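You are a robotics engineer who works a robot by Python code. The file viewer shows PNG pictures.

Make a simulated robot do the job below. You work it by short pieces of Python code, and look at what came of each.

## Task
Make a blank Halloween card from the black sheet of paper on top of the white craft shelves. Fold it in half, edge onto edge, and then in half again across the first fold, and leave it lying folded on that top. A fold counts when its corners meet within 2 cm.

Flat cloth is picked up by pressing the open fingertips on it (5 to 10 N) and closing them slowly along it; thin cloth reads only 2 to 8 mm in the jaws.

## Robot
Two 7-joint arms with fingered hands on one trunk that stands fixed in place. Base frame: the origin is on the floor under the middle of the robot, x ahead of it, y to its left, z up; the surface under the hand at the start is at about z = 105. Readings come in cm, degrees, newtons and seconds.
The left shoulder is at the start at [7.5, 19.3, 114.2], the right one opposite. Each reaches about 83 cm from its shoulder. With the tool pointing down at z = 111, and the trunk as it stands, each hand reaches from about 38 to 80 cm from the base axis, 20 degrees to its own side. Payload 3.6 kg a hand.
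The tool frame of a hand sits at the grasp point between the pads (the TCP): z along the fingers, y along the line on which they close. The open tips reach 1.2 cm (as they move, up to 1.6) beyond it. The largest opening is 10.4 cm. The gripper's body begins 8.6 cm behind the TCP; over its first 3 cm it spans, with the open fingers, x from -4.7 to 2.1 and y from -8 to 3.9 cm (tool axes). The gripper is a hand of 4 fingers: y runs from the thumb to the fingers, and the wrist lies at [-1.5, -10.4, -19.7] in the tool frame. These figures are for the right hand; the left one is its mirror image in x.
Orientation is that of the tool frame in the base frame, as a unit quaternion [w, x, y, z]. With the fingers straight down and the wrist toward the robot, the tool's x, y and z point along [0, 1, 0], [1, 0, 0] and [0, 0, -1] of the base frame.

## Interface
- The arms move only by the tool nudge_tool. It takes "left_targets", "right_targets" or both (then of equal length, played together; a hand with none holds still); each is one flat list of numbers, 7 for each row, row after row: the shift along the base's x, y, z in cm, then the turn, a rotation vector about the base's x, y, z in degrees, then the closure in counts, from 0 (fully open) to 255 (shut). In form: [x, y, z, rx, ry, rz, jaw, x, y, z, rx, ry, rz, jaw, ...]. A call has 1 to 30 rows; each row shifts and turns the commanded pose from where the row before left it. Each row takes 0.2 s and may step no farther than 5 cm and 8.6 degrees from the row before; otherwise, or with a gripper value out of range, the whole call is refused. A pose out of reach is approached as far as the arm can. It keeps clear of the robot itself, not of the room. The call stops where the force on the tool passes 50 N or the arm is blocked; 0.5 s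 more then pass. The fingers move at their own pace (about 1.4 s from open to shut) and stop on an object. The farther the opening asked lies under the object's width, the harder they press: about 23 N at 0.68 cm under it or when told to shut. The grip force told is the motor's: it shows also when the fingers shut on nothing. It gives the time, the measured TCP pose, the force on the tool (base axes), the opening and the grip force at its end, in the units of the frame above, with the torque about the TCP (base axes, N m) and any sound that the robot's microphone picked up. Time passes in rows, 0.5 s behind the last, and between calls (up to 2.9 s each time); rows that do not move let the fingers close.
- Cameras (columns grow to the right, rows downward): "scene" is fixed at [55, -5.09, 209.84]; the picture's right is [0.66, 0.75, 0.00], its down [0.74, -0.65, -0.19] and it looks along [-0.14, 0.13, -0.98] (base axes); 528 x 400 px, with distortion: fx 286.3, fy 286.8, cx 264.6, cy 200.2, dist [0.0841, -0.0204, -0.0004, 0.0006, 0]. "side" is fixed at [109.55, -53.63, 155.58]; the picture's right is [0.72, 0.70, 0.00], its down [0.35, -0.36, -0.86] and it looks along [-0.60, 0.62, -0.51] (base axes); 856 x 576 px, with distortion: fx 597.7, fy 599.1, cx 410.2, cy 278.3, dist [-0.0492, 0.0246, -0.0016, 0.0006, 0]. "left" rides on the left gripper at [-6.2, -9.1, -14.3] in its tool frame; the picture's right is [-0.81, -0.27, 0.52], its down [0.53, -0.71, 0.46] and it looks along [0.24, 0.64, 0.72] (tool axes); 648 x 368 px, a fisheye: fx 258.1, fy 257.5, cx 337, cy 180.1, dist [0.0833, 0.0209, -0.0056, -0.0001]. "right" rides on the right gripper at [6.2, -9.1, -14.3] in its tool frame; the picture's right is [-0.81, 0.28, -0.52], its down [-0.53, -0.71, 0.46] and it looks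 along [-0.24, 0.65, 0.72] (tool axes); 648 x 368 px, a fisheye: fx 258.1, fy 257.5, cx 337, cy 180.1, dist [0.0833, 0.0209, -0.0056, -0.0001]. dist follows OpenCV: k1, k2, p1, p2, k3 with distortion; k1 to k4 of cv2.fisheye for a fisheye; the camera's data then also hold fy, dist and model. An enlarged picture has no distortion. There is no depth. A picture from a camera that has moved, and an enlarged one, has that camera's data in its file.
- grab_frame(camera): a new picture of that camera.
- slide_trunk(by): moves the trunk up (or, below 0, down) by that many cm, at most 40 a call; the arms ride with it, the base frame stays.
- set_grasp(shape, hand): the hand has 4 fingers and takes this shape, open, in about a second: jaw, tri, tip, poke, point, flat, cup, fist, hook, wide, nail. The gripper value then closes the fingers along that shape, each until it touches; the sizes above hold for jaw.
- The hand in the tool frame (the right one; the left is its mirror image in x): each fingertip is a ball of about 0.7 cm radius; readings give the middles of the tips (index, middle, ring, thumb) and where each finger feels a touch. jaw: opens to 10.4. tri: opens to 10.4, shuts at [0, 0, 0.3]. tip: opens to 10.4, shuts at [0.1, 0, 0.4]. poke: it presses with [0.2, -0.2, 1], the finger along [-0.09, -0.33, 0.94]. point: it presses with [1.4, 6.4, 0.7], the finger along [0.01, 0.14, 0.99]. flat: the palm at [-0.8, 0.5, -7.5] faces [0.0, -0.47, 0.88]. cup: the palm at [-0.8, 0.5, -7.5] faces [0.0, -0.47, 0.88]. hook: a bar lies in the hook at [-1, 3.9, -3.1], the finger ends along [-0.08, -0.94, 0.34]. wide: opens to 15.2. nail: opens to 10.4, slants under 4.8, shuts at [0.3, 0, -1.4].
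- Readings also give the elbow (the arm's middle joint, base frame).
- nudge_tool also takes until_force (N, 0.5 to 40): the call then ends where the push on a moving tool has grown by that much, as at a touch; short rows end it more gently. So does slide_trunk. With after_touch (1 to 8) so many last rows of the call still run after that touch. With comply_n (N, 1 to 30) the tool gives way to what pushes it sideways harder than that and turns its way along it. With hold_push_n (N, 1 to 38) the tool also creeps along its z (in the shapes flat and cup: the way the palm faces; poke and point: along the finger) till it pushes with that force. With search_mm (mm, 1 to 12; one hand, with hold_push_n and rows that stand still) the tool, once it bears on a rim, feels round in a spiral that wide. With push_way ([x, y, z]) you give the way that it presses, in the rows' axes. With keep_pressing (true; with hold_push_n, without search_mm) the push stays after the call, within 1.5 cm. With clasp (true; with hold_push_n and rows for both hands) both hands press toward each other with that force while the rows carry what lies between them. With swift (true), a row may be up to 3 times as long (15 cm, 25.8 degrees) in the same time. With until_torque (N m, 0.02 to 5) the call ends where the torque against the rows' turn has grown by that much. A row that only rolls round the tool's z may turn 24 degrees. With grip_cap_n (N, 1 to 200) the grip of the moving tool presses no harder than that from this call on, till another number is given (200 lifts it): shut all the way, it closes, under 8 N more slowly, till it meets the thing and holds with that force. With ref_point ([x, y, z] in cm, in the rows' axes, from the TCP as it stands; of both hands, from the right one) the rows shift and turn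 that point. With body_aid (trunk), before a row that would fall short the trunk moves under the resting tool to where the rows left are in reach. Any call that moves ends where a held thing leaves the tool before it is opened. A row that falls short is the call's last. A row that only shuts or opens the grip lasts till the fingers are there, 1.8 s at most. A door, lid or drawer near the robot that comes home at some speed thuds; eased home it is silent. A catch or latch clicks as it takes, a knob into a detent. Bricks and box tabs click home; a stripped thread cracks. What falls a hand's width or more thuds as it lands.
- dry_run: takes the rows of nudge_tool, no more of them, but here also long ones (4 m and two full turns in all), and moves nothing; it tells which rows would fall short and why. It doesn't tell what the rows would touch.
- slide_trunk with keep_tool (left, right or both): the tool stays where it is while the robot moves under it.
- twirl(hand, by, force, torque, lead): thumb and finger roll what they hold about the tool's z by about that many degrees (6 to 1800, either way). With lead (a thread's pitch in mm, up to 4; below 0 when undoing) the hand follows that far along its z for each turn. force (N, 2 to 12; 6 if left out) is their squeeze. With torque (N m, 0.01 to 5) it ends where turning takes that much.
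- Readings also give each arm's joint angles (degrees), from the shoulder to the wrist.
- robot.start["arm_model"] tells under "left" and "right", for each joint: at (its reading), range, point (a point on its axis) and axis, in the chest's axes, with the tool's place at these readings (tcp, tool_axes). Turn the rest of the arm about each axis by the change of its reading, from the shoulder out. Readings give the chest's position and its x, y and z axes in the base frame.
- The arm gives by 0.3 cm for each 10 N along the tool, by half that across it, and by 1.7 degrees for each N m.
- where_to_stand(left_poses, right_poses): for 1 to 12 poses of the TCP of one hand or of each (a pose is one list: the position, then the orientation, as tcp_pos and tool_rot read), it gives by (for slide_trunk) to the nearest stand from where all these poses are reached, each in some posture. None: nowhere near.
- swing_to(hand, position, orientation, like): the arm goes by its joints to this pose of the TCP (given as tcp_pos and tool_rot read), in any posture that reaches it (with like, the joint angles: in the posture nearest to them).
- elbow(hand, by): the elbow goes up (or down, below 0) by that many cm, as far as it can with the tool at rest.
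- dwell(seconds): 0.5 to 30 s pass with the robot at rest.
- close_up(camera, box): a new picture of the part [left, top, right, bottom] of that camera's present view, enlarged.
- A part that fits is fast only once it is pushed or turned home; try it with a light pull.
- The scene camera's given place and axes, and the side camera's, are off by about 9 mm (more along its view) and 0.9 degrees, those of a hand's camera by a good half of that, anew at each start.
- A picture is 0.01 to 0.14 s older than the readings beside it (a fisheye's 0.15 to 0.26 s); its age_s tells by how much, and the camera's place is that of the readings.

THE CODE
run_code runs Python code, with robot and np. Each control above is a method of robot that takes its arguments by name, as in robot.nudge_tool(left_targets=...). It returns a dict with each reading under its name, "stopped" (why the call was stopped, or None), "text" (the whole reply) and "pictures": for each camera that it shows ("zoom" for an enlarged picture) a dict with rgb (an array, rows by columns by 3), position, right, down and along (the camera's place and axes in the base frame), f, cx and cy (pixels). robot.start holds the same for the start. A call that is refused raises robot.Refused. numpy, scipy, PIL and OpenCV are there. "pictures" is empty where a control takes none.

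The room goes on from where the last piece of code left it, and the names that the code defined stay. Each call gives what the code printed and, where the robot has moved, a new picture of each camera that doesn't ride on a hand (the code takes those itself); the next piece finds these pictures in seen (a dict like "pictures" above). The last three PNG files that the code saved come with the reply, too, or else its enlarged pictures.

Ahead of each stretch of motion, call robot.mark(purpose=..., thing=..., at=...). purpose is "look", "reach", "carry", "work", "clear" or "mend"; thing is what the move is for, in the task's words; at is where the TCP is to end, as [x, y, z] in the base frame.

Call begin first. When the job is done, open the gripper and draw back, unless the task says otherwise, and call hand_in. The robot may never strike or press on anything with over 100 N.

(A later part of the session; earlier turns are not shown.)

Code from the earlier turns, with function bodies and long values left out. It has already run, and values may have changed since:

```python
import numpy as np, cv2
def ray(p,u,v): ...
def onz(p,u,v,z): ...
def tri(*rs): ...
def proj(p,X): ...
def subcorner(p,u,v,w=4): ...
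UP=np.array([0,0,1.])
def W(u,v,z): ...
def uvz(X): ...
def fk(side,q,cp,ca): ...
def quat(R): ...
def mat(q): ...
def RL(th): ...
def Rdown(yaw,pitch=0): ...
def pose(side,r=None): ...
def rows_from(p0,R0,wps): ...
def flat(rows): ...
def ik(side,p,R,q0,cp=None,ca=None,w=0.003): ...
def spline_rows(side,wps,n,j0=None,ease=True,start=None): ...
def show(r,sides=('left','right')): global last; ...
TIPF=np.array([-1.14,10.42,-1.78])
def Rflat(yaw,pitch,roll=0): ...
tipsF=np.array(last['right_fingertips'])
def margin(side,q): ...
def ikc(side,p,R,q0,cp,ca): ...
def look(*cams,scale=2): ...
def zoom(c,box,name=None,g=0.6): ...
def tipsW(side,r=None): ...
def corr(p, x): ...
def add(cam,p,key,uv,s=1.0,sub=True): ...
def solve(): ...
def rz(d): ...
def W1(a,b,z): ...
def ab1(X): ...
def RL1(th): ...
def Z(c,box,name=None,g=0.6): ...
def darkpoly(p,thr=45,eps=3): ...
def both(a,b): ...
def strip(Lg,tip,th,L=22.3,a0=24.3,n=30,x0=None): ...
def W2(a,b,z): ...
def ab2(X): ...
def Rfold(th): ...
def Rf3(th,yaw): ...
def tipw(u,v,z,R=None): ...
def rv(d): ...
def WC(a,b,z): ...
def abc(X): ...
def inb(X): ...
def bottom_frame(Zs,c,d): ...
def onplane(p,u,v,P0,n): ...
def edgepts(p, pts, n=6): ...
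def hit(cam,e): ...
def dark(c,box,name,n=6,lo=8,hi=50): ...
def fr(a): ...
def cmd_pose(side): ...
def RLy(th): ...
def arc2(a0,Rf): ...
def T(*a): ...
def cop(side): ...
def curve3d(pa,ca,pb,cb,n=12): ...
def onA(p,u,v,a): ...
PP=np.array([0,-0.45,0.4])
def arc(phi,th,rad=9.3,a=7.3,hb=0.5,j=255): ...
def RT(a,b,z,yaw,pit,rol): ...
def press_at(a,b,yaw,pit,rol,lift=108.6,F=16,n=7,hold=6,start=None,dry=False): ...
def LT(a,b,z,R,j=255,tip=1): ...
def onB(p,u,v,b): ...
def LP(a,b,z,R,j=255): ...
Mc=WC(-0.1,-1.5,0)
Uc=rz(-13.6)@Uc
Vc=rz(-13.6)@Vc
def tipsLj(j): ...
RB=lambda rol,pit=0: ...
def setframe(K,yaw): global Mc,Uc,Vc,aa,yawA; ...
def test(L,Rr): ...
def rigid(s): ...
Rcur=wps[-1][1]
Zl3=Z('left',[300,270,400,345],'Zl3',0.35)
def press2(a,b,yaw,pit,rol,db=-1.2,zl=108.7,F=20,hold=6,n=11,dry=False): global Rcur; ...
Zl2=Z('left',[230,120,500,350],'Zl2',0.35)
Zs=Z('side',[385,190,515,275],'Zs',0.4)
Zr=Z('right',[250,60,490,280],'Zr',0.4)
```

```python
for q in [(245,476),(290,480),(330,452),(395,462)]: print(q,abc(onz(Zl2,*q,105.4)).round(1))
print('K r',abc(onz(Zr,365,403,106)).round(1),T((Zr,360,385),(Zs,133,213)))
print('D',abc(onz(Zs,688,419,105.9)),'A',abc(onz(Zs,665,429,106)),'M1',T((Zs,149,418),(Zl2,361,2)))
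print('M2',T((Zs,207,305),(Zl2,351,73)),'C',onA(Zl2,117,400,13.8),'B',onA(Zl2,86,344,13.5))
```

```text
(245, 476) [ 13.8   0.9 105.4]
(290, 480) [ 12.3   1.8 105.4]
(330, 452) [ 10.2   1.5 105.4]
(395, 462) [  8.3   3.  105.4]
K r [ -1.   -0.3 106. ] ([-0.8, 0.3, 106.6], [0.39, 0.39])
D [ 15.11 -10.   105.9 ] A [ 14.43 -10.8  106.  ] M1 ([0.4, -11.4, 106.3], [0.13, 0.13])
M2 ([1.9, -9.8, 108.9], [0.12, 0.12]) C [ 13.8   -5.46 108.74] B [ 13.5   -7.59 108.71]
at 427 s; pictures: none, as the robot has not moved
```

```python
press2(5.4,0.7,48,-6,0)
Zl2=Z('left',[230,110,520,350],'Zl2',0.35)
Zs=Z('side',[385,190,515,275],'Zs',0.4)
Zr=Z('right',[250,40,490,240],'Zr',0.4)
```

```text
every row is in reach
F [-0.1, -1.2, 6.0] None
t 431.0 stopped None
left tcp uvz [ 17.01  12.33 106.3 ] F [2.8, 0.0, 15.4] T [-0.03, -0.2, -0.03] gap 0.0 grip 9.9 q [-19.3, 142.7, 55.7, 89.4, 119.4, -91.4, -9.3] elbow [ -5.32   9.64 129.14]
   tips [[16.84, 11.54, 105.87], [16.92, 13.45, 106.1], [17.37, 15.16, 106.21], [15.85, 12.23, 106.73]]
right tcp uvz [  9.17  -0.21 101.69] F [0.9, -2.2, 18.2] T [1.07, -1.4, -0.21] gap 0.01 grip 0.2 q [137.3, 1.8, -88.5, 124.5, -121.7, 73.3, -95.8] elbow [ 37.8  -23.78 122.53]
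   tips [[7.88, 8.85, 105.75], [9.97, 10.05, 105.55], [12.46, 9.22, 105.94], [5.03, 4.47, 107.17]]
  | left_mean force: [2.21, -0.03, 14.95]
  | left_still pressing with: 16
  | left_touch: [[-0.38, 0.56, 1.29], [1.21, 1.98, -0.09], -, -]
  | right_mean force: [0.29, -2.04, 13.75]
  | right_still pressing with: 20
  | right_touch: [-, [-1.02, 10.65, -1.56], -, -]
  | right joints allow a turn about the tool's z of: [0.0, -50.0]
  | chest position: [5.79, -0.14, 114.46]
[[4.0, 2.7, 105.8], [5.5, 0.7, 105.5], [4.9, -1.8, 105.9], [-0.6, 5.0, 107.2]] [  4.7  -0.6 105. ]
at 431 s; pictures: scene, side, Zl2.png, Zs.png, Zr.png
```

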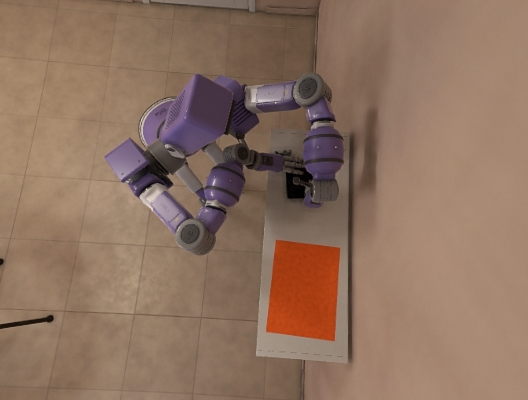

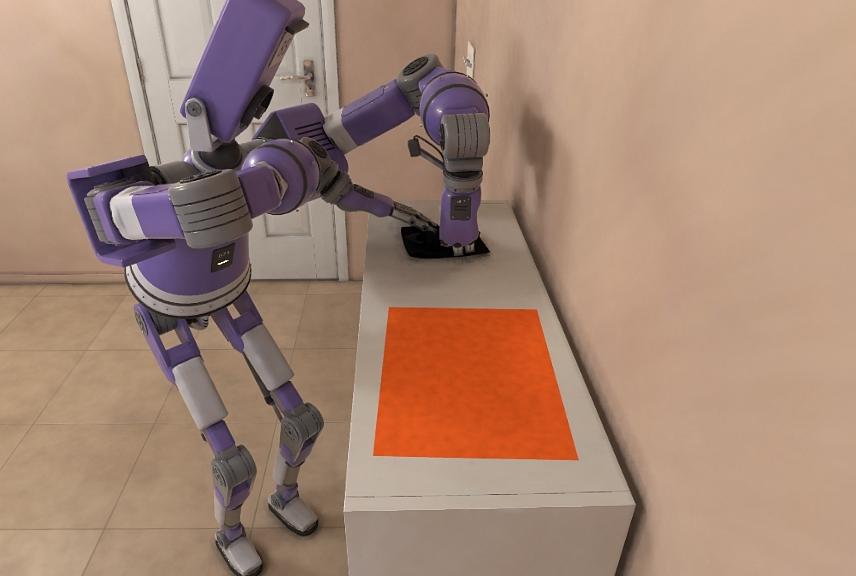

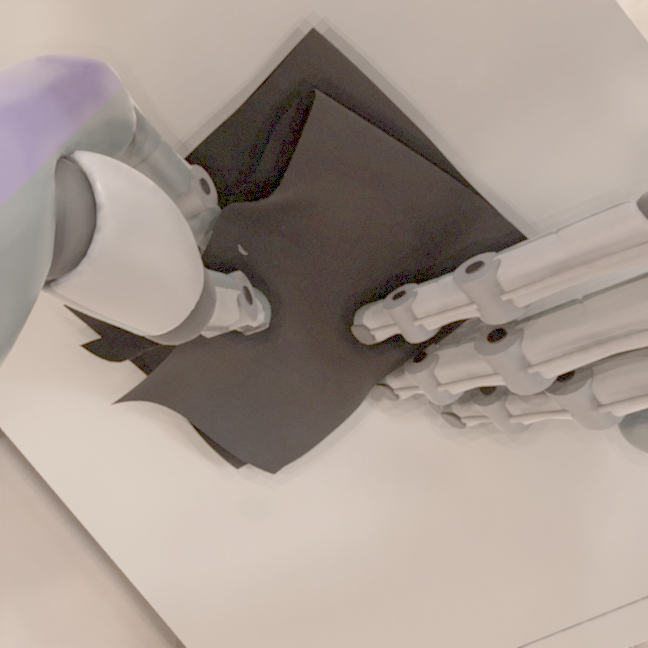

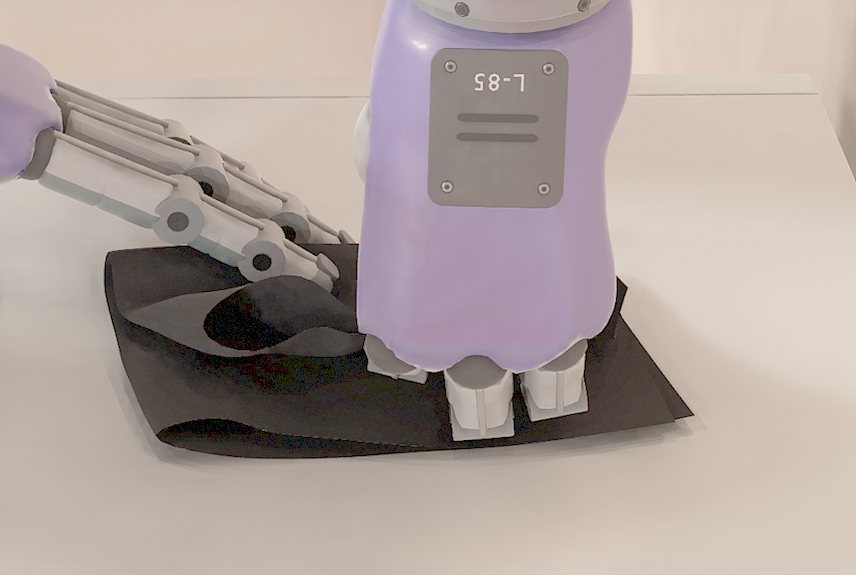

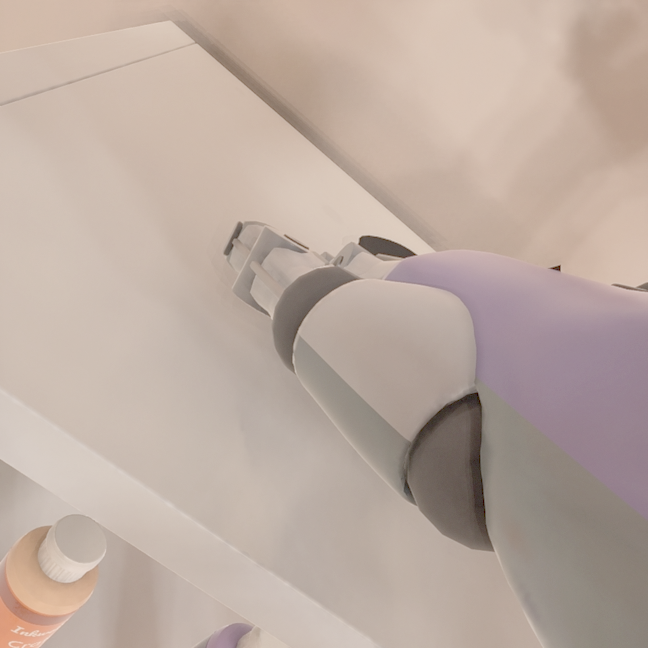

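```python
for q in [(238,469),(275,473),(330,432),(378,383),(462,322)]: print(q,abc(onz(Zl2,*q,105.6)).round(1))
print('D',T((Zs,695,415),(Zl2,64,306)),'A',abc(onz(Zs,675,421,106)),'M1',T((Zs,157,437),(Zl2,314,28)))
print('M2',T((Zs,204,326),(Zl2,315,89)),'C',T((Zl2,112,404),(Zr,560,266)),'B',T((Zl2,80,346),(Zs,627,288)))
for z in (106,106.5,107): print('K',abc(onz(Zs,106,255,z)).round(1),abc(onz(Zl2,528,238,z)).round(1))
Zc=Z('scene',[272,145,352,215],'Zc',0.45)
```

```text
(238, 469) [ 13.1   1.1 105.6]
(275, 473) [ 11.8   2.  105.6]
(330, 432) [  8.7   1.5 105.6]
(378, 383) [  5.9   0.6 105.6]
(462, 322) [  1.9  -0.1 105.6]
D ([15.4, -8.9, 105.5], [0.02, 0.02]) A [ 14.73 -10.33 106.  ] M1 ([0.6, -11.9, 106.0], [0.16, 0.16])
M2 ([1.8, -10.1, 108.5], [0.15, 0.15]) C ([12.2, -5.7, 110.5], [0.04, 0.04]) B ([13.4, -7.5, 108.6], [0.0, 0.0])
K [ -1.3  -0.6 106. ] [ -1.4  -1.8 106. ]
K [ -1.2  -1.7 106.5] [ -1.3  -2.1 106.5]
K [ -1.1  -2.7 107. ] [ -1.2  -2.3 107. ]
at 431 s; pictures: Zc.png
```

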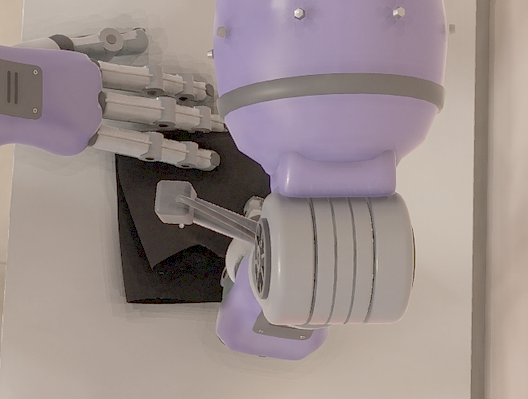

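```python
setframe(WC(-1.7,-0.7,0),52.5)
pL,RLc=pose('left');print('pinch',abc(pL+RLc@PP).round(2),abc(tipsW('left')).round(1).tolist())
print(abc(tipsW('right')).round(1).tolist())
Zl4=Z('left',[300,110,420,230],'Zl4',0.33)
Zs2=Z('side',[400,215,460,265],'Zs2',0.33)
for q in [(314,28),(250,100),(190,155)]: print(abc(onz(Zl2,*q,105.7)).round(1))
for rol in (-4,-8,-12):
    R=Rflat(60,-2,rol);print(rol,(abc(tipsF@R.T+Mc)-abc(R@tipsF[0]+Mc)).round(2).tolist())
```

```text
pinch [  9.07  -6.66 106.33] [[8.2, -7.0, 105.9], [10.1, -7.3, 106.1], [11.7, -7.9, 106.2], [8.9, -6.1, 106.7]]
[[6.3, 2.2, 105.8], [7.3, -0.0, 105.5], [6.3, -2.4, 105.9], [2.2, 5.4, 107.2]]
[ -0.2 -11.4 105.7]
[  3.1 -11.4 105.7]
[  6.2 -11.7 105.7]
-4 [[0.0, 0.0, 0.0], [1.38, -2.14, -0.26], [0.66, -4.27, 0.18], [-4.77, 3.21, 1.73]]
-8 [[0.0, 0.0, 0.0], [1.38, -2.16, -0.1], [0.65, -4.25, 0.49], [-4.79, 3.32, 1.46]]
-12 [[0.0, 0.0, 0.0], [1.38, -2.16, 0.06], [0.65, -4.2, 0.78], [-4.8, 3.42, 1.18]]
at 431 s; pictures: Zl4.png, Zs2.png
```

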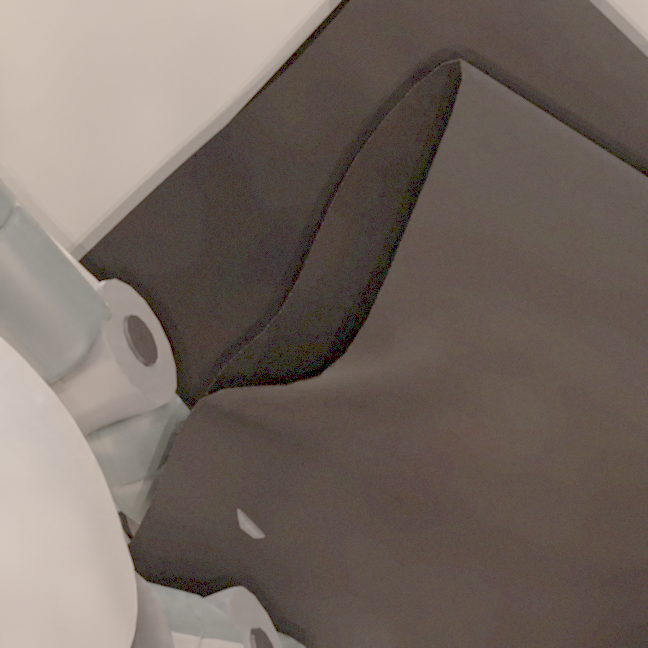

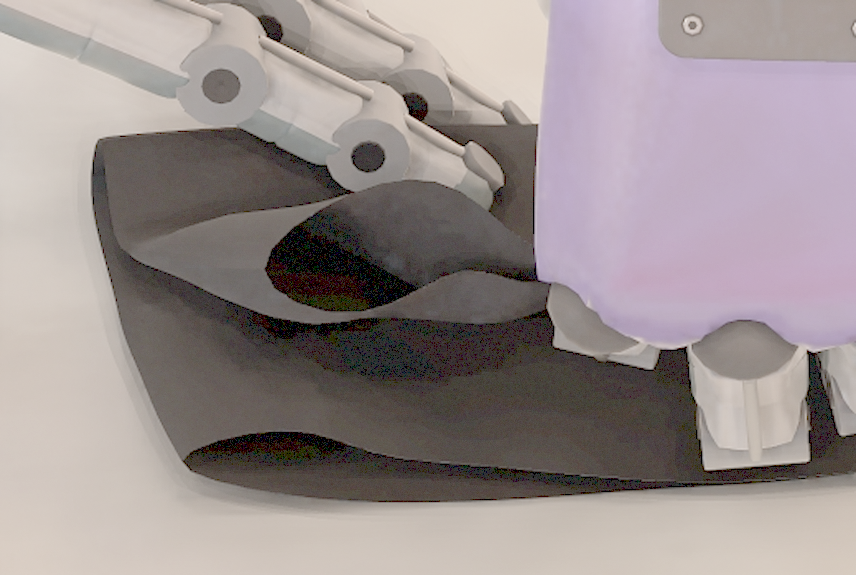

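```python
def RI(a,b,z,yaw,pit,rol,k=0):
    R=Rflat(yaw,pit,rol);return (WC(a,b,z)-R@tipsF[k],R,0)
pc,_=cmd_pose('right');pc=pc+[0,0,0.65];pr,_=pose('right');cur=abc(pr+Rcur@TIPF)
wps=[(WC(cur[0],cur[1],107.3)-Rcur@TIPF,Rcur,0),RT(2.6,-1.6,110.4,52,-5,-1),RT(0.3,-7.5,111.4,58,-3,-5),RI(1.8,-10.9,109.3,62,-2,-10),RI(3.3,-10.75,107.2,62,-2,-11),RI(3.6,-10.6,105.5,62,-2,-11)]
rows=spline_rows('right',wps,17,start=(pc,Rcur))
d=robot.dry_run(right_targets=flat(rows));print(d['text'][:400])
print(abc(tipsF@wps[-1][1].T+wps[-1][0]).round(1))
if d['text'].startswith('every'):
    robot.mark(purpose='mend',thing='black sheet: pin the bare strip of the base',at=wps[-1][0].round(1).tolist())
    r=robot.nudge_tool(right_targets=flat(rows));Rcur=wps[-1][1];print(r['right_contact_force'],r['stopped'])
    r=robot.nudge_tool(right_targets=[0,0,0,0,0,0,0]*5,hold_push_n=20,push_way=[0,0,-1],keep_pressing=True);show(r)
    print(abc(tipsW('right')).round(1).tolist(),abc(cop('right')).round(1))
    Zl2=Z('left',[230,70,520,350],'Zl2',0.35)
    Zs=Z('side',[385,190,515,275],'Zs',0.4)
    Zr=Z('right',[250,40,490,220],'Zr',0.4)
```

```text
every row is in reach
right fingertips at the last pose, as now bent (base frame): [[46.2, 17.0, 105.6], [48.6, 17.0, 105.6], [50.4, 15.3, 106.6], [41.6, 14.9, 107.1]]
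[[  3.6 -10.6 105.5]
 [  5.1 -12.7 105.5]
 [  4.4 -14.8 106.2]
 [ -1.3  -7.4 106.8]]
[1.1, -2.7, 2.2] None
t 436.4 stopped None
left tcp uvz [ 16.96  12.25 106.21] F [1.5, 2.3, 17.5] T [0.0, -0.15, 0.0] gap 0.0 grip 10.5 q [-19.5, 142.8, 55.6, 89.4, 119.3, -91.2, -9.3] elbow [ -5.32   9.64 129.14]
   tips [[16.77, 11.58, 105.7], [16.76, 13.32, 106.15], [17.33, 15.07, 106.12], [15.8, 12.15, 106.64]]
right tcp uvz [ 24.84  -1.49 102.21] F [-1.2, -6.7, 12.9] T [1.38, -0.51, -0.17] gap 0.02 grip 0.1 q [130.3, 26.5, -84.8, 122.1, -110.7, 64.8, -142.3] elbow [ 45.96 -34.28 118.68]
   tips [[20.96, 7.36, 105.51], [22.76, 8.86, 105.36], [25.09, 8.55, 106.02], [18.82, 2.32, 106.49]]
  | left_mean force: [1.0, 1.55, 15.8]
  | left_still pressing with: 16
  | left_touch: [[-0.45, 0.48, 1.18], [1.19, 1.9, -0.15], -, -]
  | right_mean force: [-0.91, -6.64, 9.84]
  | right_still pressing with: 20
  | right_touch: [[1.18, 9.9, -2.09], [-1.06, 10.61, -1.56], -, -]
  | right joints allow a turn about the tool's z of: [160.0, -10.0]
  | chest position: [5.72, -0.15, 114.56]
[[3.6, -10.7, 105.5], [5.0, -12.7, 105.4], [4.4, -15.0, 106.0], [-1.2, -8.1, 106.5]] [  4.  -11.1 105. ]
at 436 s; pictures: scene, side, Zl2.png, Zs.png, Zr.png
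```

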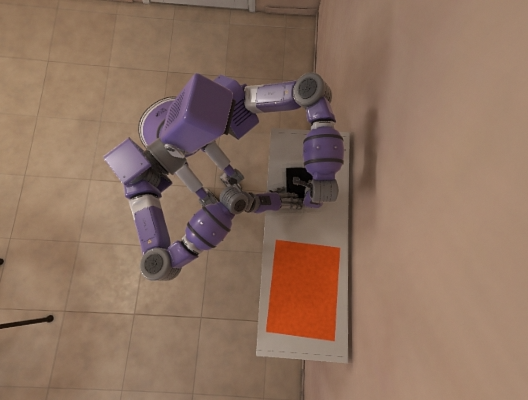

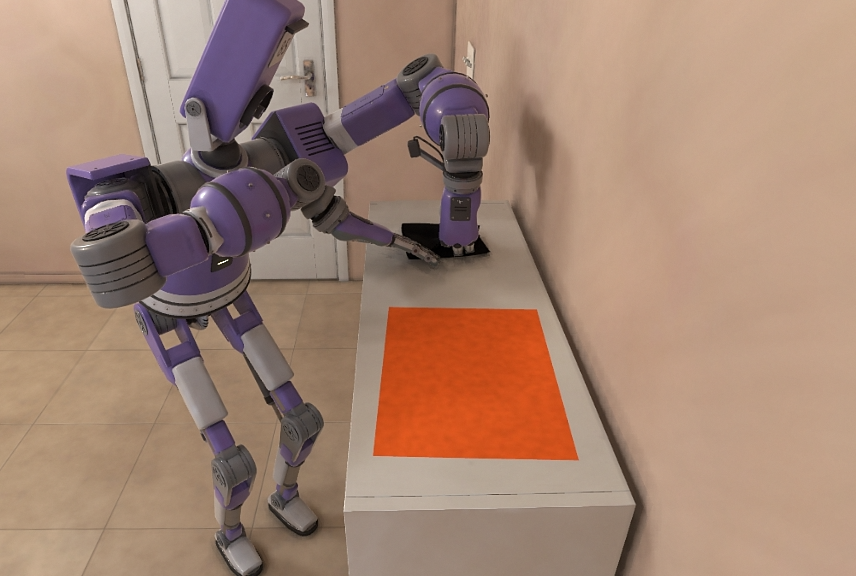

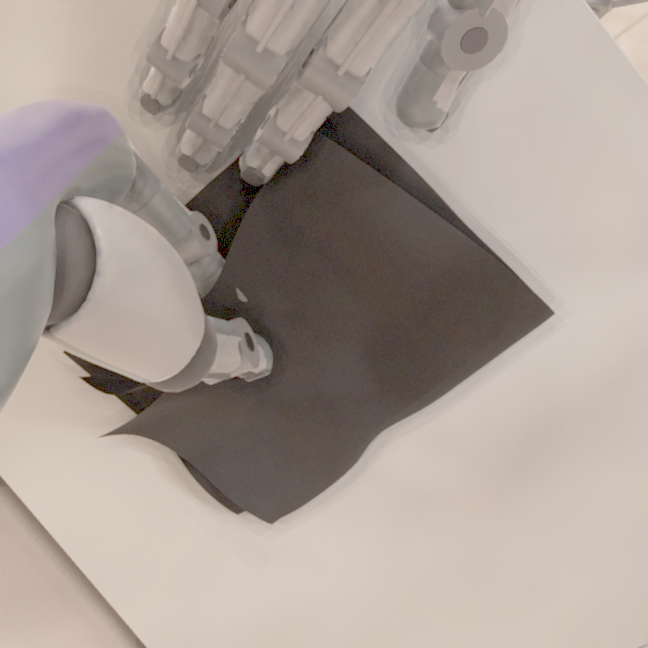

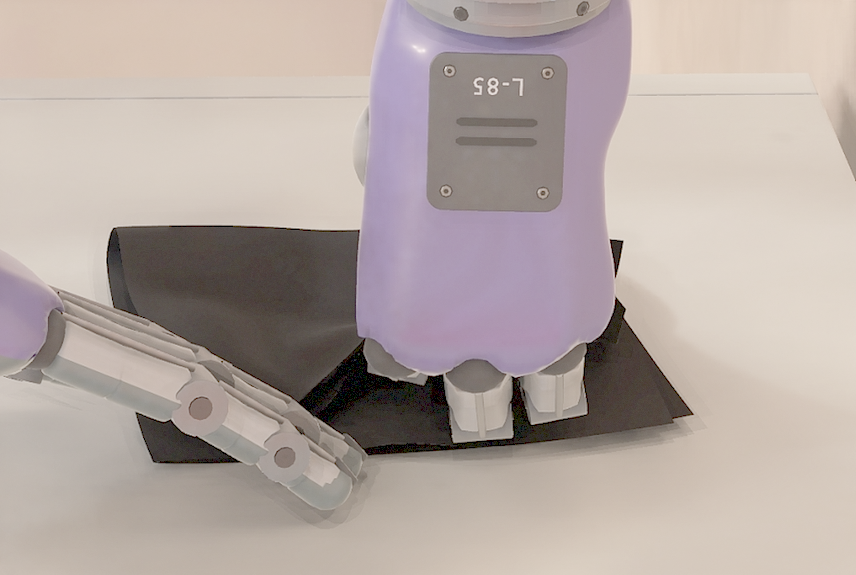

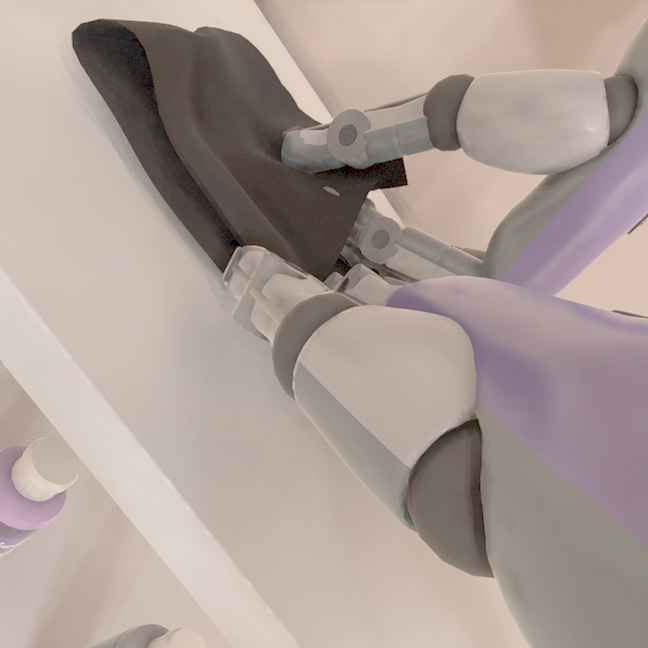

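```python
Zl4=Z('left',[310,75,410,175],'Zl4',0.33)
Zr2=Z('right',[300,70,410,150],'Zr2',0.33)
for q in [(325,135),(260,188),(235,240)]: print(abc(onz(Zl2,*q,106)).round(1))
print('K',T((Zl2,555,313),(Zr,72,36)),'M1',abc(onz(Zs,154,462,105.3)),'D',T((Zs,694,415),(Zl2,62,351)))
for q in [(238,514),(272,524),(340,478),(385,430),(470,375)]: print(q,abc(onz(Zl2,*q,105.8)).round(1))
```

```text
[  1.2  -9.7 106. ]
[  4.  -10.1 106. ]
[  6.   -9.4 106. ]
K ([0.3, -0.3, 106.4], [0.13, 0.13]) M1 [  0.08 -11.57 105.3 ] D ([15.1, -11.6, 105.5], [0.01, 0.01])
(238, 514) [ 14.7  -1.4 105.8]
(272, 524) [ 13.9  -0.1 105.8]
(340, 478) [ 10.2   0.1 105.8]
(385, 430) [  7.5  -0.3 105.8]
(470, 375) [  3.8   0.1 105.8]
at 436 s; pictures: Zl4.png, Zr2.png
```

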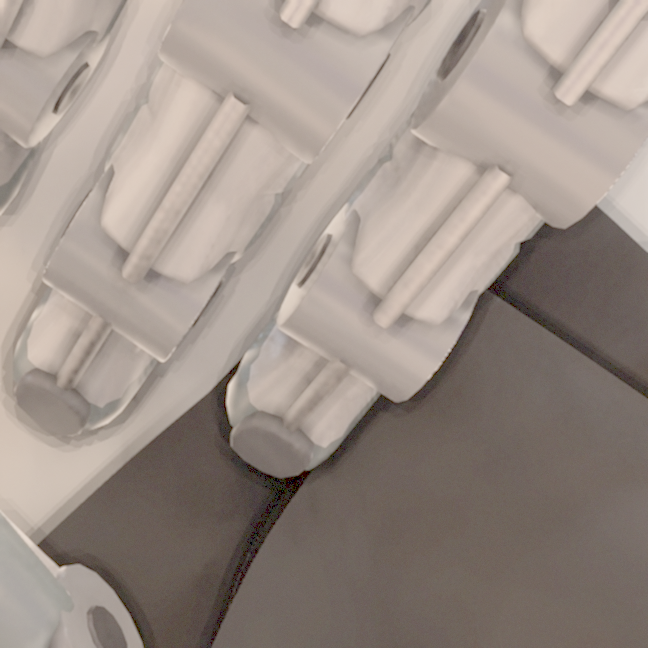

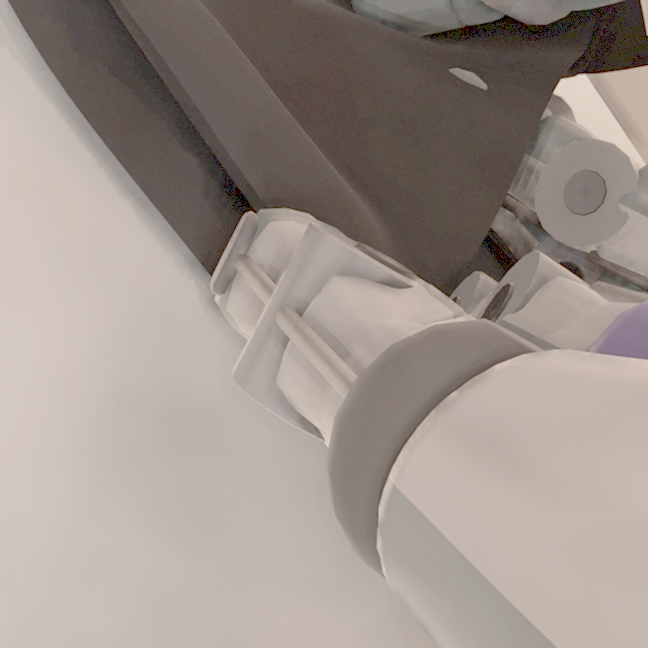

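```python
pL,RLc=pose('left');pcl,_=cmd_pose('left');print(pcl-pL,abc(pL+RLc@PP))
rows=[[0,0,0.5,0,0,0,255],list(0.1*Vc+0.55*UP)+[0,0,0,255],list(0.35*Vc+0.25*UP)+[0,0,0,255],list(0.45*Vc)+[0,0,0,255],list(0.4*Vc)+[0,0,0,255],list(0.15*Vc-0.2*UP)+[0,0,0,255],[0,0,0,0,0,0,255]]
robot.mark(purpose='mend',thing='black sheet: feed the flap toward the hinge',at=(pL+1.45*Vc).round(1).tolist())
r=robot.nudge_tool(left_targets=flat(rows));show(r)
pL,RLc=pose('left');print('pinch',abc(pL+RLc@PP).round(2))
Zl2=Z('left',[230,70,520,350],'Zl2',0.35)
Zs=Z('side',[385,190,515,275],'Zs',0.4)
Zr=Z('right',[250,20,490,200],'Zr',0.4)
```

```text
[ 0.06  0.25 -0.58] [  9.    -6.61 106.24]
t 438.3 stopped None
left tcp uvz [ 15.47  12.23 106.86] F [0.1, -1.4, 0.9] T [-0.04, 0.06, 0.04] gap 0.0 grip 9.9 q [-17.5, 140.3, 55.2, 92.0, 119.6, -92.0, -9.1] elbow [ -6.68   9.32 129.34]
   tips [[15.26, 11.49, 106.29], [15.4, 13.38, 106.47], [15.82, 15.06, 106.74], [14.31, 12.13, 107.29]]
right tcp uvz [ 24.69  -1.18 102.11] F [0.0, 0.6, 19.6] T [1.81, -0.76, -0.08] gap 0.02 grip 0.0 q [129.7, 26.6, -85.0, 122.6, -112.3, 64.1, -141.7] elbow [ 45.93 -34.43 118.35]
   tips [[20.37, 7.6, 105.65], [22.78, 9.06, 105.5], [24.93, 8.8, 106.09], [18.68, 2.54, 106.48]]
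  | right_still pressing with: 20
  | right_touch: [[1.52, 9.85, -2.19], [-1.15, 10.73, -1.67], -, -]
  | left joints allow a turn about the tool's z of: [50.0, -70.0]
  | chest position: [5.86, -0.01, 114.32]
pinch [  9.11  -5.12 106.89]
at 438 s; pictures: scene, side, Zl2.png, Zs.png, Zr.png
```

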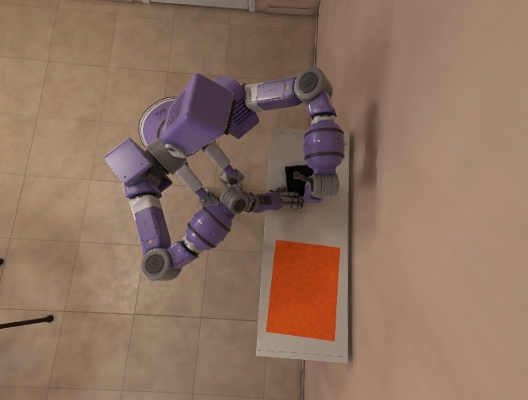

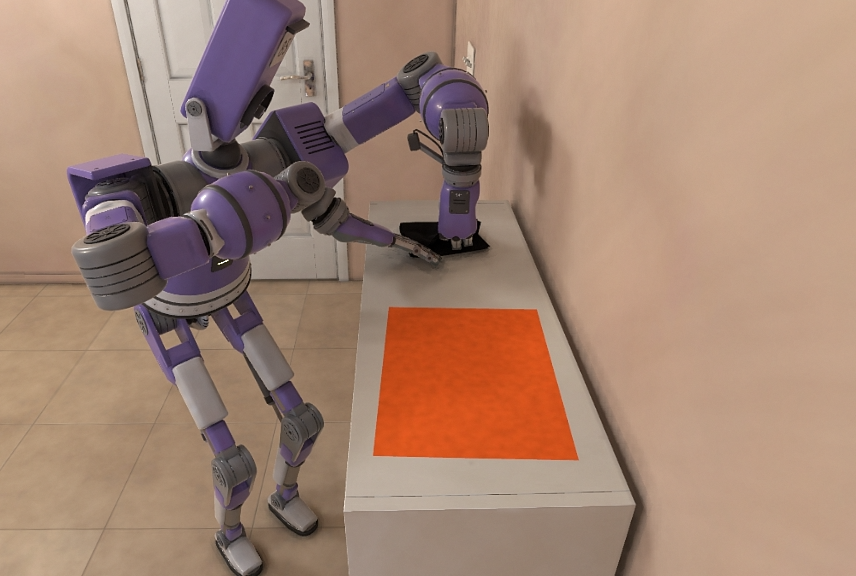

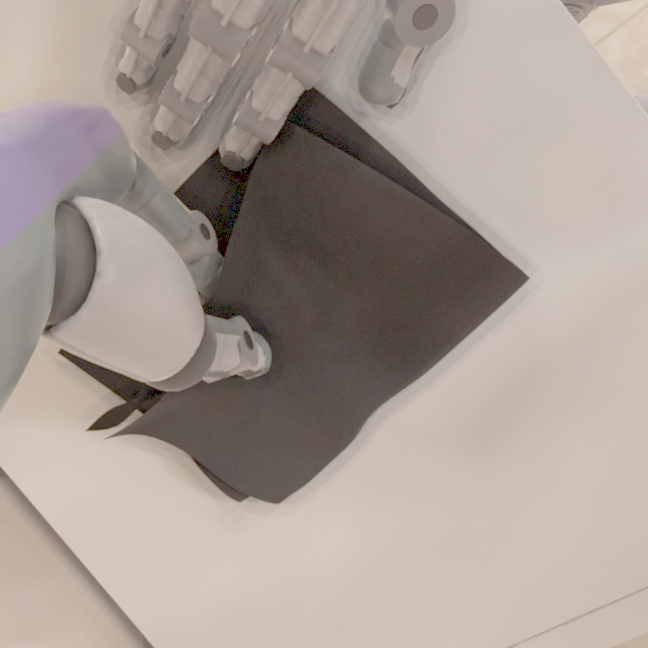

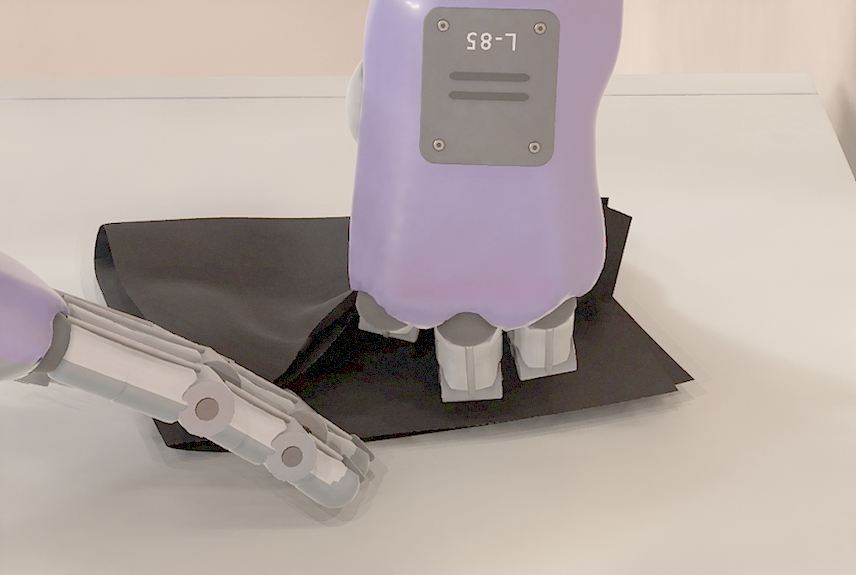

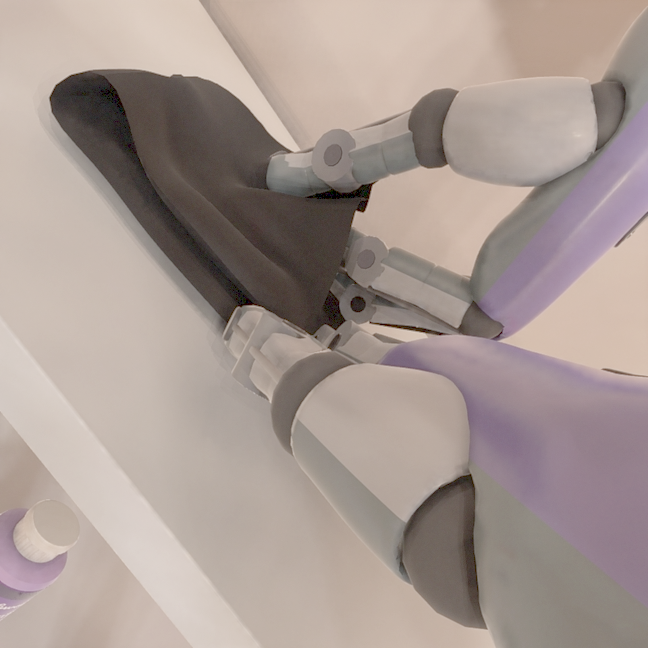

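```python
K_=T((Zl2,530,277),(Zr,50,100));M1_=abc(onz(Zs,166,446,105.5));D_=T((Zs,694,380),(Zl2,58,351));A_=abc(onz(Zs,678,390,105.8))
print('K',K_,'M1',M1_,'D',D_,'A',A_)
for q in [(241,502),(278,504),(330,462),(378,407),(450,348)]: print(q,abc(onz(Zl2,*q,105.9)).round(1))
print('M2',abc(onz(Zl2,287,120,106)),'C',T((Zl2,104,439),(Zs,608,198)),'B',T((Zl2,86,431),(Zs,632,216)))
yw=np.degrees(np.arctan2(D_[0][1]-M1_[1],D_[0][0]-M1_[0]));print(yw)
e=np.array([np.cos(np.radians(yw)),np.sin(np.radians(yw))]);n=np.array([-e[1],e[0]]);K0_=M1_[:2]+11.45*n
pp=abc(pL+RLc@PP)[:2]-K0_;print(K0_,pp@e,pp@n)
```

```text
K ([0.1, 0.4, 106.1], [0.28, 0.28]) M1 [  0.48 -11.09 105.5 ] D ([15.5, -10.1, 105.9], [0.06, 0.06]) A [ 14.86 -10.58 105.8 ]
(241, 502) [ 14.7   0.3 105.9]
(278, 504) [ 13.5   1.4 105.9]
(330, 462) [ 10.5   1.4 105.9]
(378, 407) [  7.3   0.9 105.9]
(450, 348) [  3.7   0.9 105.9]
M2 [  1.75  -9.4  106.  ] C ([13.8, -6.4, 109.8], [0.08, 0.08]) B ([14.3, -7.0, 109.5], [0.08, 0.08])
3.7631804168534915
[-0.27  0.34] 9.002553823358742 -6.05821387936414
at 438 s; pictures: none, as the robot has not moved
```

```python
dv=0.65*Uc+0.75*Vc
rows=[list(dv*f)+[0,0,0,255] for f in (0.25,0.4,0.35)]+[[0,0,0,0,0,0,255]]
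robot.mark(purpose='mend',thing='black sheet: feed the flap toward the hinge',at=(pL+dv).round(1).tolist())
r=robot.nudge_tool(left_targets=flat(rows),until_force=8);show(r)
pL,RLc=pose('left');print('pinch',abc(pL+RLc@PP).round(2),abc(tipsW('right')).round(1).tolist())
Zl2=Z('left',[230,70,520,350],'Zl2',0.35)
Zs=Z('side',[385,190,515,275],'Zs',0.4)
Zr=Z('right',[250,20,490,200],'Zr',0.4)
```

```text
t 439.6 stopped None
left tcp uvz [ 14.83  12.73 106.8 ] F [0.1, -5.0, 1.4] T [-0.06, 0.03, 0.09] gap 0.0 grip 10.7 q [-17.0, 139.1, 54.8, 92.4, 119.3, -92.3, -9.8] elbow [ -6.97   9.95 129.08]
   tips [[14.62, 11.99, 106.23], [14.78, 13.86, 106.38], [15.19, 15.56, 106.69], [13.74, 12.67, 107.12]]
right tcp uvz [ 24.56  -0.85 102.12] F [0.6, 2.9, 22.0] T [1.84, -0.8, -0.01] gap 0.02 grip 0.1 q [129.6, 26.5, -84.9, 122.6, -112.6, 63.8, -141.6] elbow [ 45.93 -34.43 118.35]
   tips [[20.41, 7.88, 105.47], [22.68, 9.27, 105.36], [24.76, 9.11, 106.17], [18.53, 2.82, 106.51]]
  | right_still pressing with: 20
  | right_touch: [[1.49, 9.7, -2.14], [-1.1, 10.52, -1.56], -, -]
  | left joints allow a turn about the tool's z of: [50.0, -70.0]
  | chest position: [5.87, -0.01, 114.32]
pinch [  9.67  -4.53 106.83] [[4.2, -10.2, 105.5], [5.4, -12.6, 105.4], [5.0, -14.7, 106.2], [-0.7, -7.9, 106.5]]
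at 440 s; pictures: scene, side, Zl2.png, Zs.png, Zr.png
```

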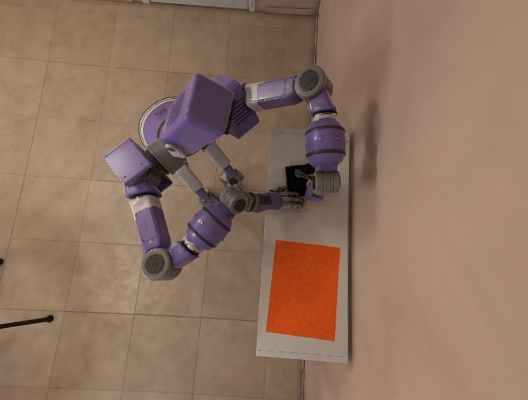

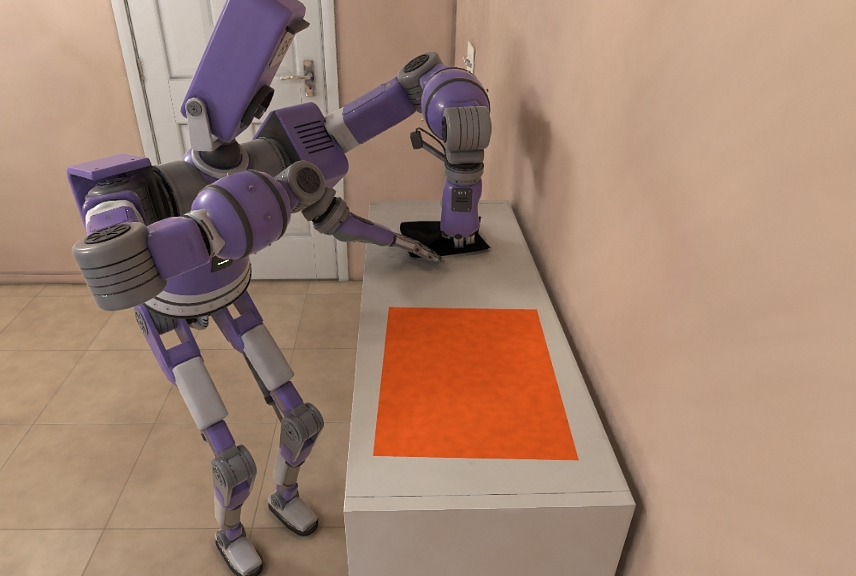

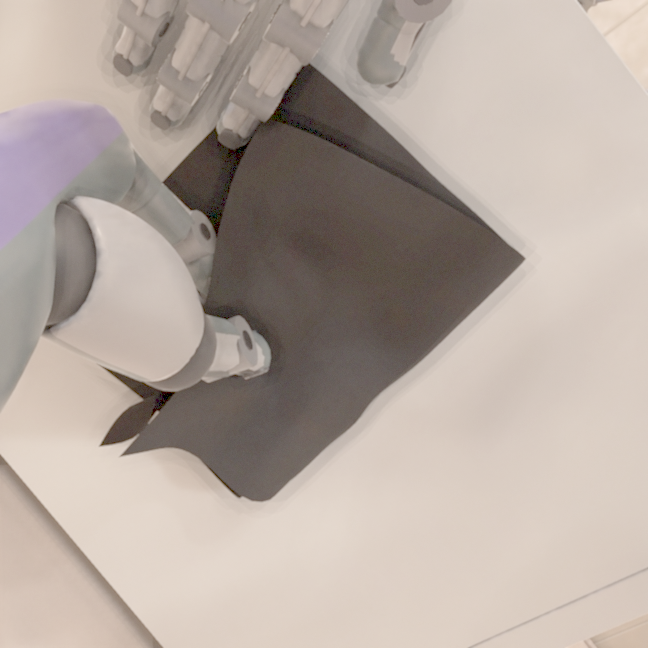

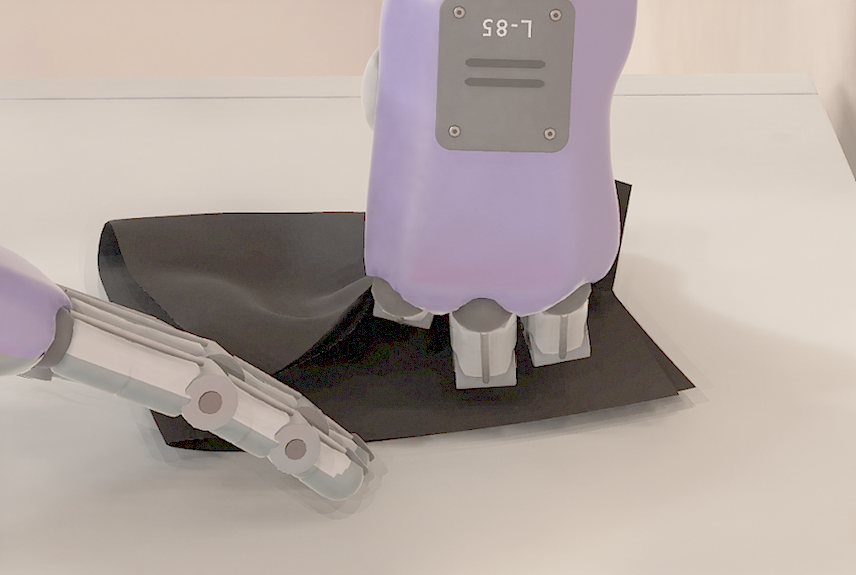

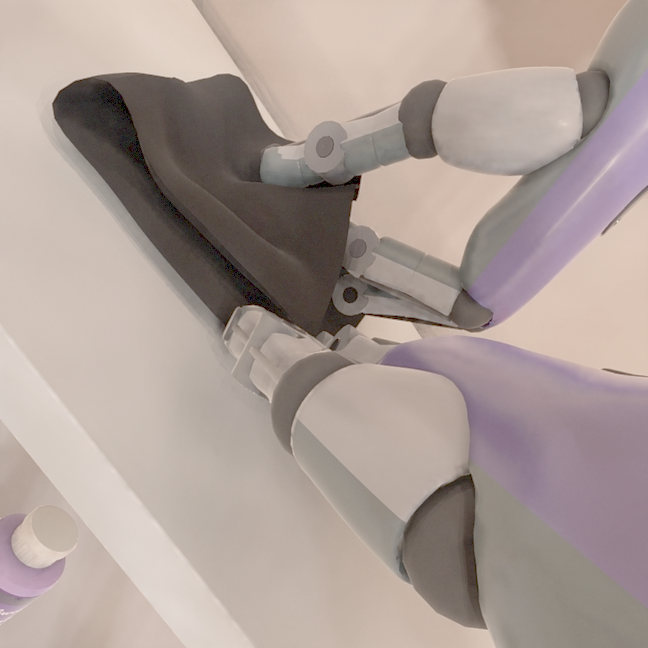

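```python
K_=T((Zl2,525,258),(Zr,53,103));M1_=abc(onz(Zs,168,445,105.5));D_=abc(onz(Zs,696,386,105.8));A_=abc(onz(Zs,679,394,105.8))
print('K',K_,'M1',M1_,'D',D_,'A',A_)
for q in [(240,497),(267,501),(330,443),(385,390),(450,327)]: print(q,abc(onz(Zl2,*q,106.1)).round(1))
print('M2',abc(onz(Zl2,275,120,106)))
yw=np.degrees(np.arctan2(D_[1]-M1_[1],D_[0]-M1_[0]));print(yw)
e=np.array([np.cos(np.radians(yw)),np.sin(np.radians(yw))]);n=np.array([-e[1],e[0]]);K0_=M1_[:2]+11.45*n
pp=abc(pL+RLc@PP)[:2]-K0_;print(K0_,pp@e,pp@n)
```

```text
K ([0.2, 0.4, 106.2], [0.25, 0.25]) M1 [  0.54 -11.04 105.5 ] D [ 15.42 -10.43 105.8 ] A [ 14.83 -10.82 105.8 ]
(240, 497) [ 14.8   0.7 106.1]
(267, 501) [ 14.    1.6 106.1]
(330, 443) [ 10.1   1.4 106.1]
(385, 390) [  7.    1.1 106.1]
(450, 327) [  3.6   0.9 106.1]
M2 [  2.48  -9.   106.  ]
2.356055805475637
[0.07 0.4 ] 9.38214238705231 -5.317270888880583
at 440 s; pictures: none, as the robot has not moved
```

```python
setframe(WC(0.07,0.4,0),55)
dv=-0.3*Uc-0.45*UP
robot.mark(purpose='work',thing='black sheet: hold flap and base together',at=(pL+dv).round(1).tolist())
r=robot.nudge_tool(left_targets=flat([list(dv/2)+[0,0,0,255]]*2+[[0,0,0,0,0,0,255]]*4),hold_push_n=22,push_way=[0,0,-1],keep_pressing=True);show(r,('left',))
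pL,RLc=pose('left');print('pinch',abc(pL+RLc@PP).round(2))
pc,_=cmd_pose('right');pc=pc+[0,0,0.65];pr,_=pose('right')
wps=[(pr+[0,0,1.3]-0.25*Vc,Rcur,0),(pr+[0,0,3.2]-2.6*Uc-0.5*Vc,Rcur,0),RT(-0.5,-6.5,110.9,57,-4,-4),RT(4.5,-1.3,110.6,53,-7,-1),RT(9.7,-1.0,108.8,52,-8,-1),RT(10.0,-0.3,106.7,52,-8,-1),RT(10.0,0.3,104.9,52,-8,-1)]
rows=spline_rows('right',wps,21,start=(pc,Rcur))
d=robot.dry_run(right_targets=flat(rows));print(d['text'][:400])
if d['text'].startswith('every'):
    robot.mark(purpose='work',thing='black sheet: crease of the second fold',at=wps[-1][0].round(1).tolist())
    r=robot.nudge_tool(right_targets=flat(rows));Rcur=wps[-1][1];print(r['right_contact_force'],r['stopped'])
    r=robot.nudge_tool(right_targets=[0,0,0,0,0,0,0]*5,hold_push_n=20,push_way=[0,0,-1],keep_pressing=True);show(r)
    print(abc(tipsW('right')).round(1).tolist(),abc(cop('right')).round(1))
    Zl2=Z('left',[230,70,520,350],'Zl2',0.35)
    Zs=Z('side',[385,190,515,275],'Zs',0.4)
    Zr=Z('right',[250,60,490,280],'Zr',0.4)
```

```text
t 441.3 stopped None
left tcp uvz [ 15.03  12.52 106.28] F [3.7, -0.2, 21.3] T [-0.02, -0.19, 0.12] gap 0.0 grip 10.2 q [-17.3, 139.0, 54.6, 93.5, 118.5, -91.0, -8.9] elbow [ -7.47   9.86 129.33]
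   tips [[14.87, 11.78, 105.82], [14.84, 13.63, 106.18], [15.39, 15.35, 106.2], [13.77, 12.42, 106.68]]
  | left_mean force: [4.3, -0.61, 20.75]
  | left_still pressing with: 22
  | left_touch: [[-0.34, 0.64, 1.22], [1.26, 1.86, -0.06], -, -]
  | right_mean force: [1.03, 4.88, 21.43]
  | right_still pressing with: 20
  | right_touch: [[1.22, 9.64, -1.95], [-0.76, 10.48, -1.41], -, -]
  | left joints allow a turn about the tool's z of: [50.0, -80.0]
  | chest position: [5.71, -0.03, 114.54]
pinch [  9.14  -5.51 106.3 ]
every row is in reach
right fingertips at the last pose, as now bent (base frame): [[38.6, 29.8, 105.4], [40.8, 29.4, 105.0], [42.1, 27.2, 105.4], [33.6, 28.2, 107.0]]
[-0.7, -1.6, 5.2] None
t 447.7 stopped None
left tcp uvz [ 15.04  12.49 106.25] F [3.0, -0.5, 22.3] T [-0.04, -0.23, 0.0] gap 0.0 grip 10.1 q [-17.3, 138.8, 54.5, 93.8, 118.4, -90.7, -8.9] elbow [ -7.16   9.78 129.07]
   tips [[14.82, 11.82, 105.8], [14.86, 13.6, 106.15], [15.42, 15.32, 106.17], [13.97, 12.57, 106.61]]
right tcp uvz [  8.25   2.49 101.42] F [-0.1, -1.3, 15.7] T [1.06, -1.1, -0.07] gap 9.59 grip 0.0 q [134.4, -0.3, -88.9, 119.3, -124.5, 69.8, -102.0] elbow [ 36.97 -22.93 121.18]
   tips [[6.39, 11.23, 105.78], [8.39, 12.82, 105.77], [10.58, 11.92, 105.93], [3.77, 6.76, 107.0]]
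  | left_mean force: [3.4, 0.45, 21.29]
  | left_still pressing with: 22
  | left_touch: [[-0.38, 0.5, 1.18], [1.22, 1.89, -0.11], -, -]
  | right_mean force: [-0.34, -1.51, 12.31]
  | right_still pressing with: 20
  | right joints allow a turn about the tool's z of: [60.0, -40.0]
  | chest position: [5.73, -0.02, 114.55]
[[8.9, 2.6, 105.8], [10.2, 0.5, 105.8], [9.0, -1.6, 105.9], [4.8, 5.8, 107.0]] [  9.2  -0.  105. ]
at 448 s; pictures: scene, side, Zl2.png, Zs.png, Zr.png
```

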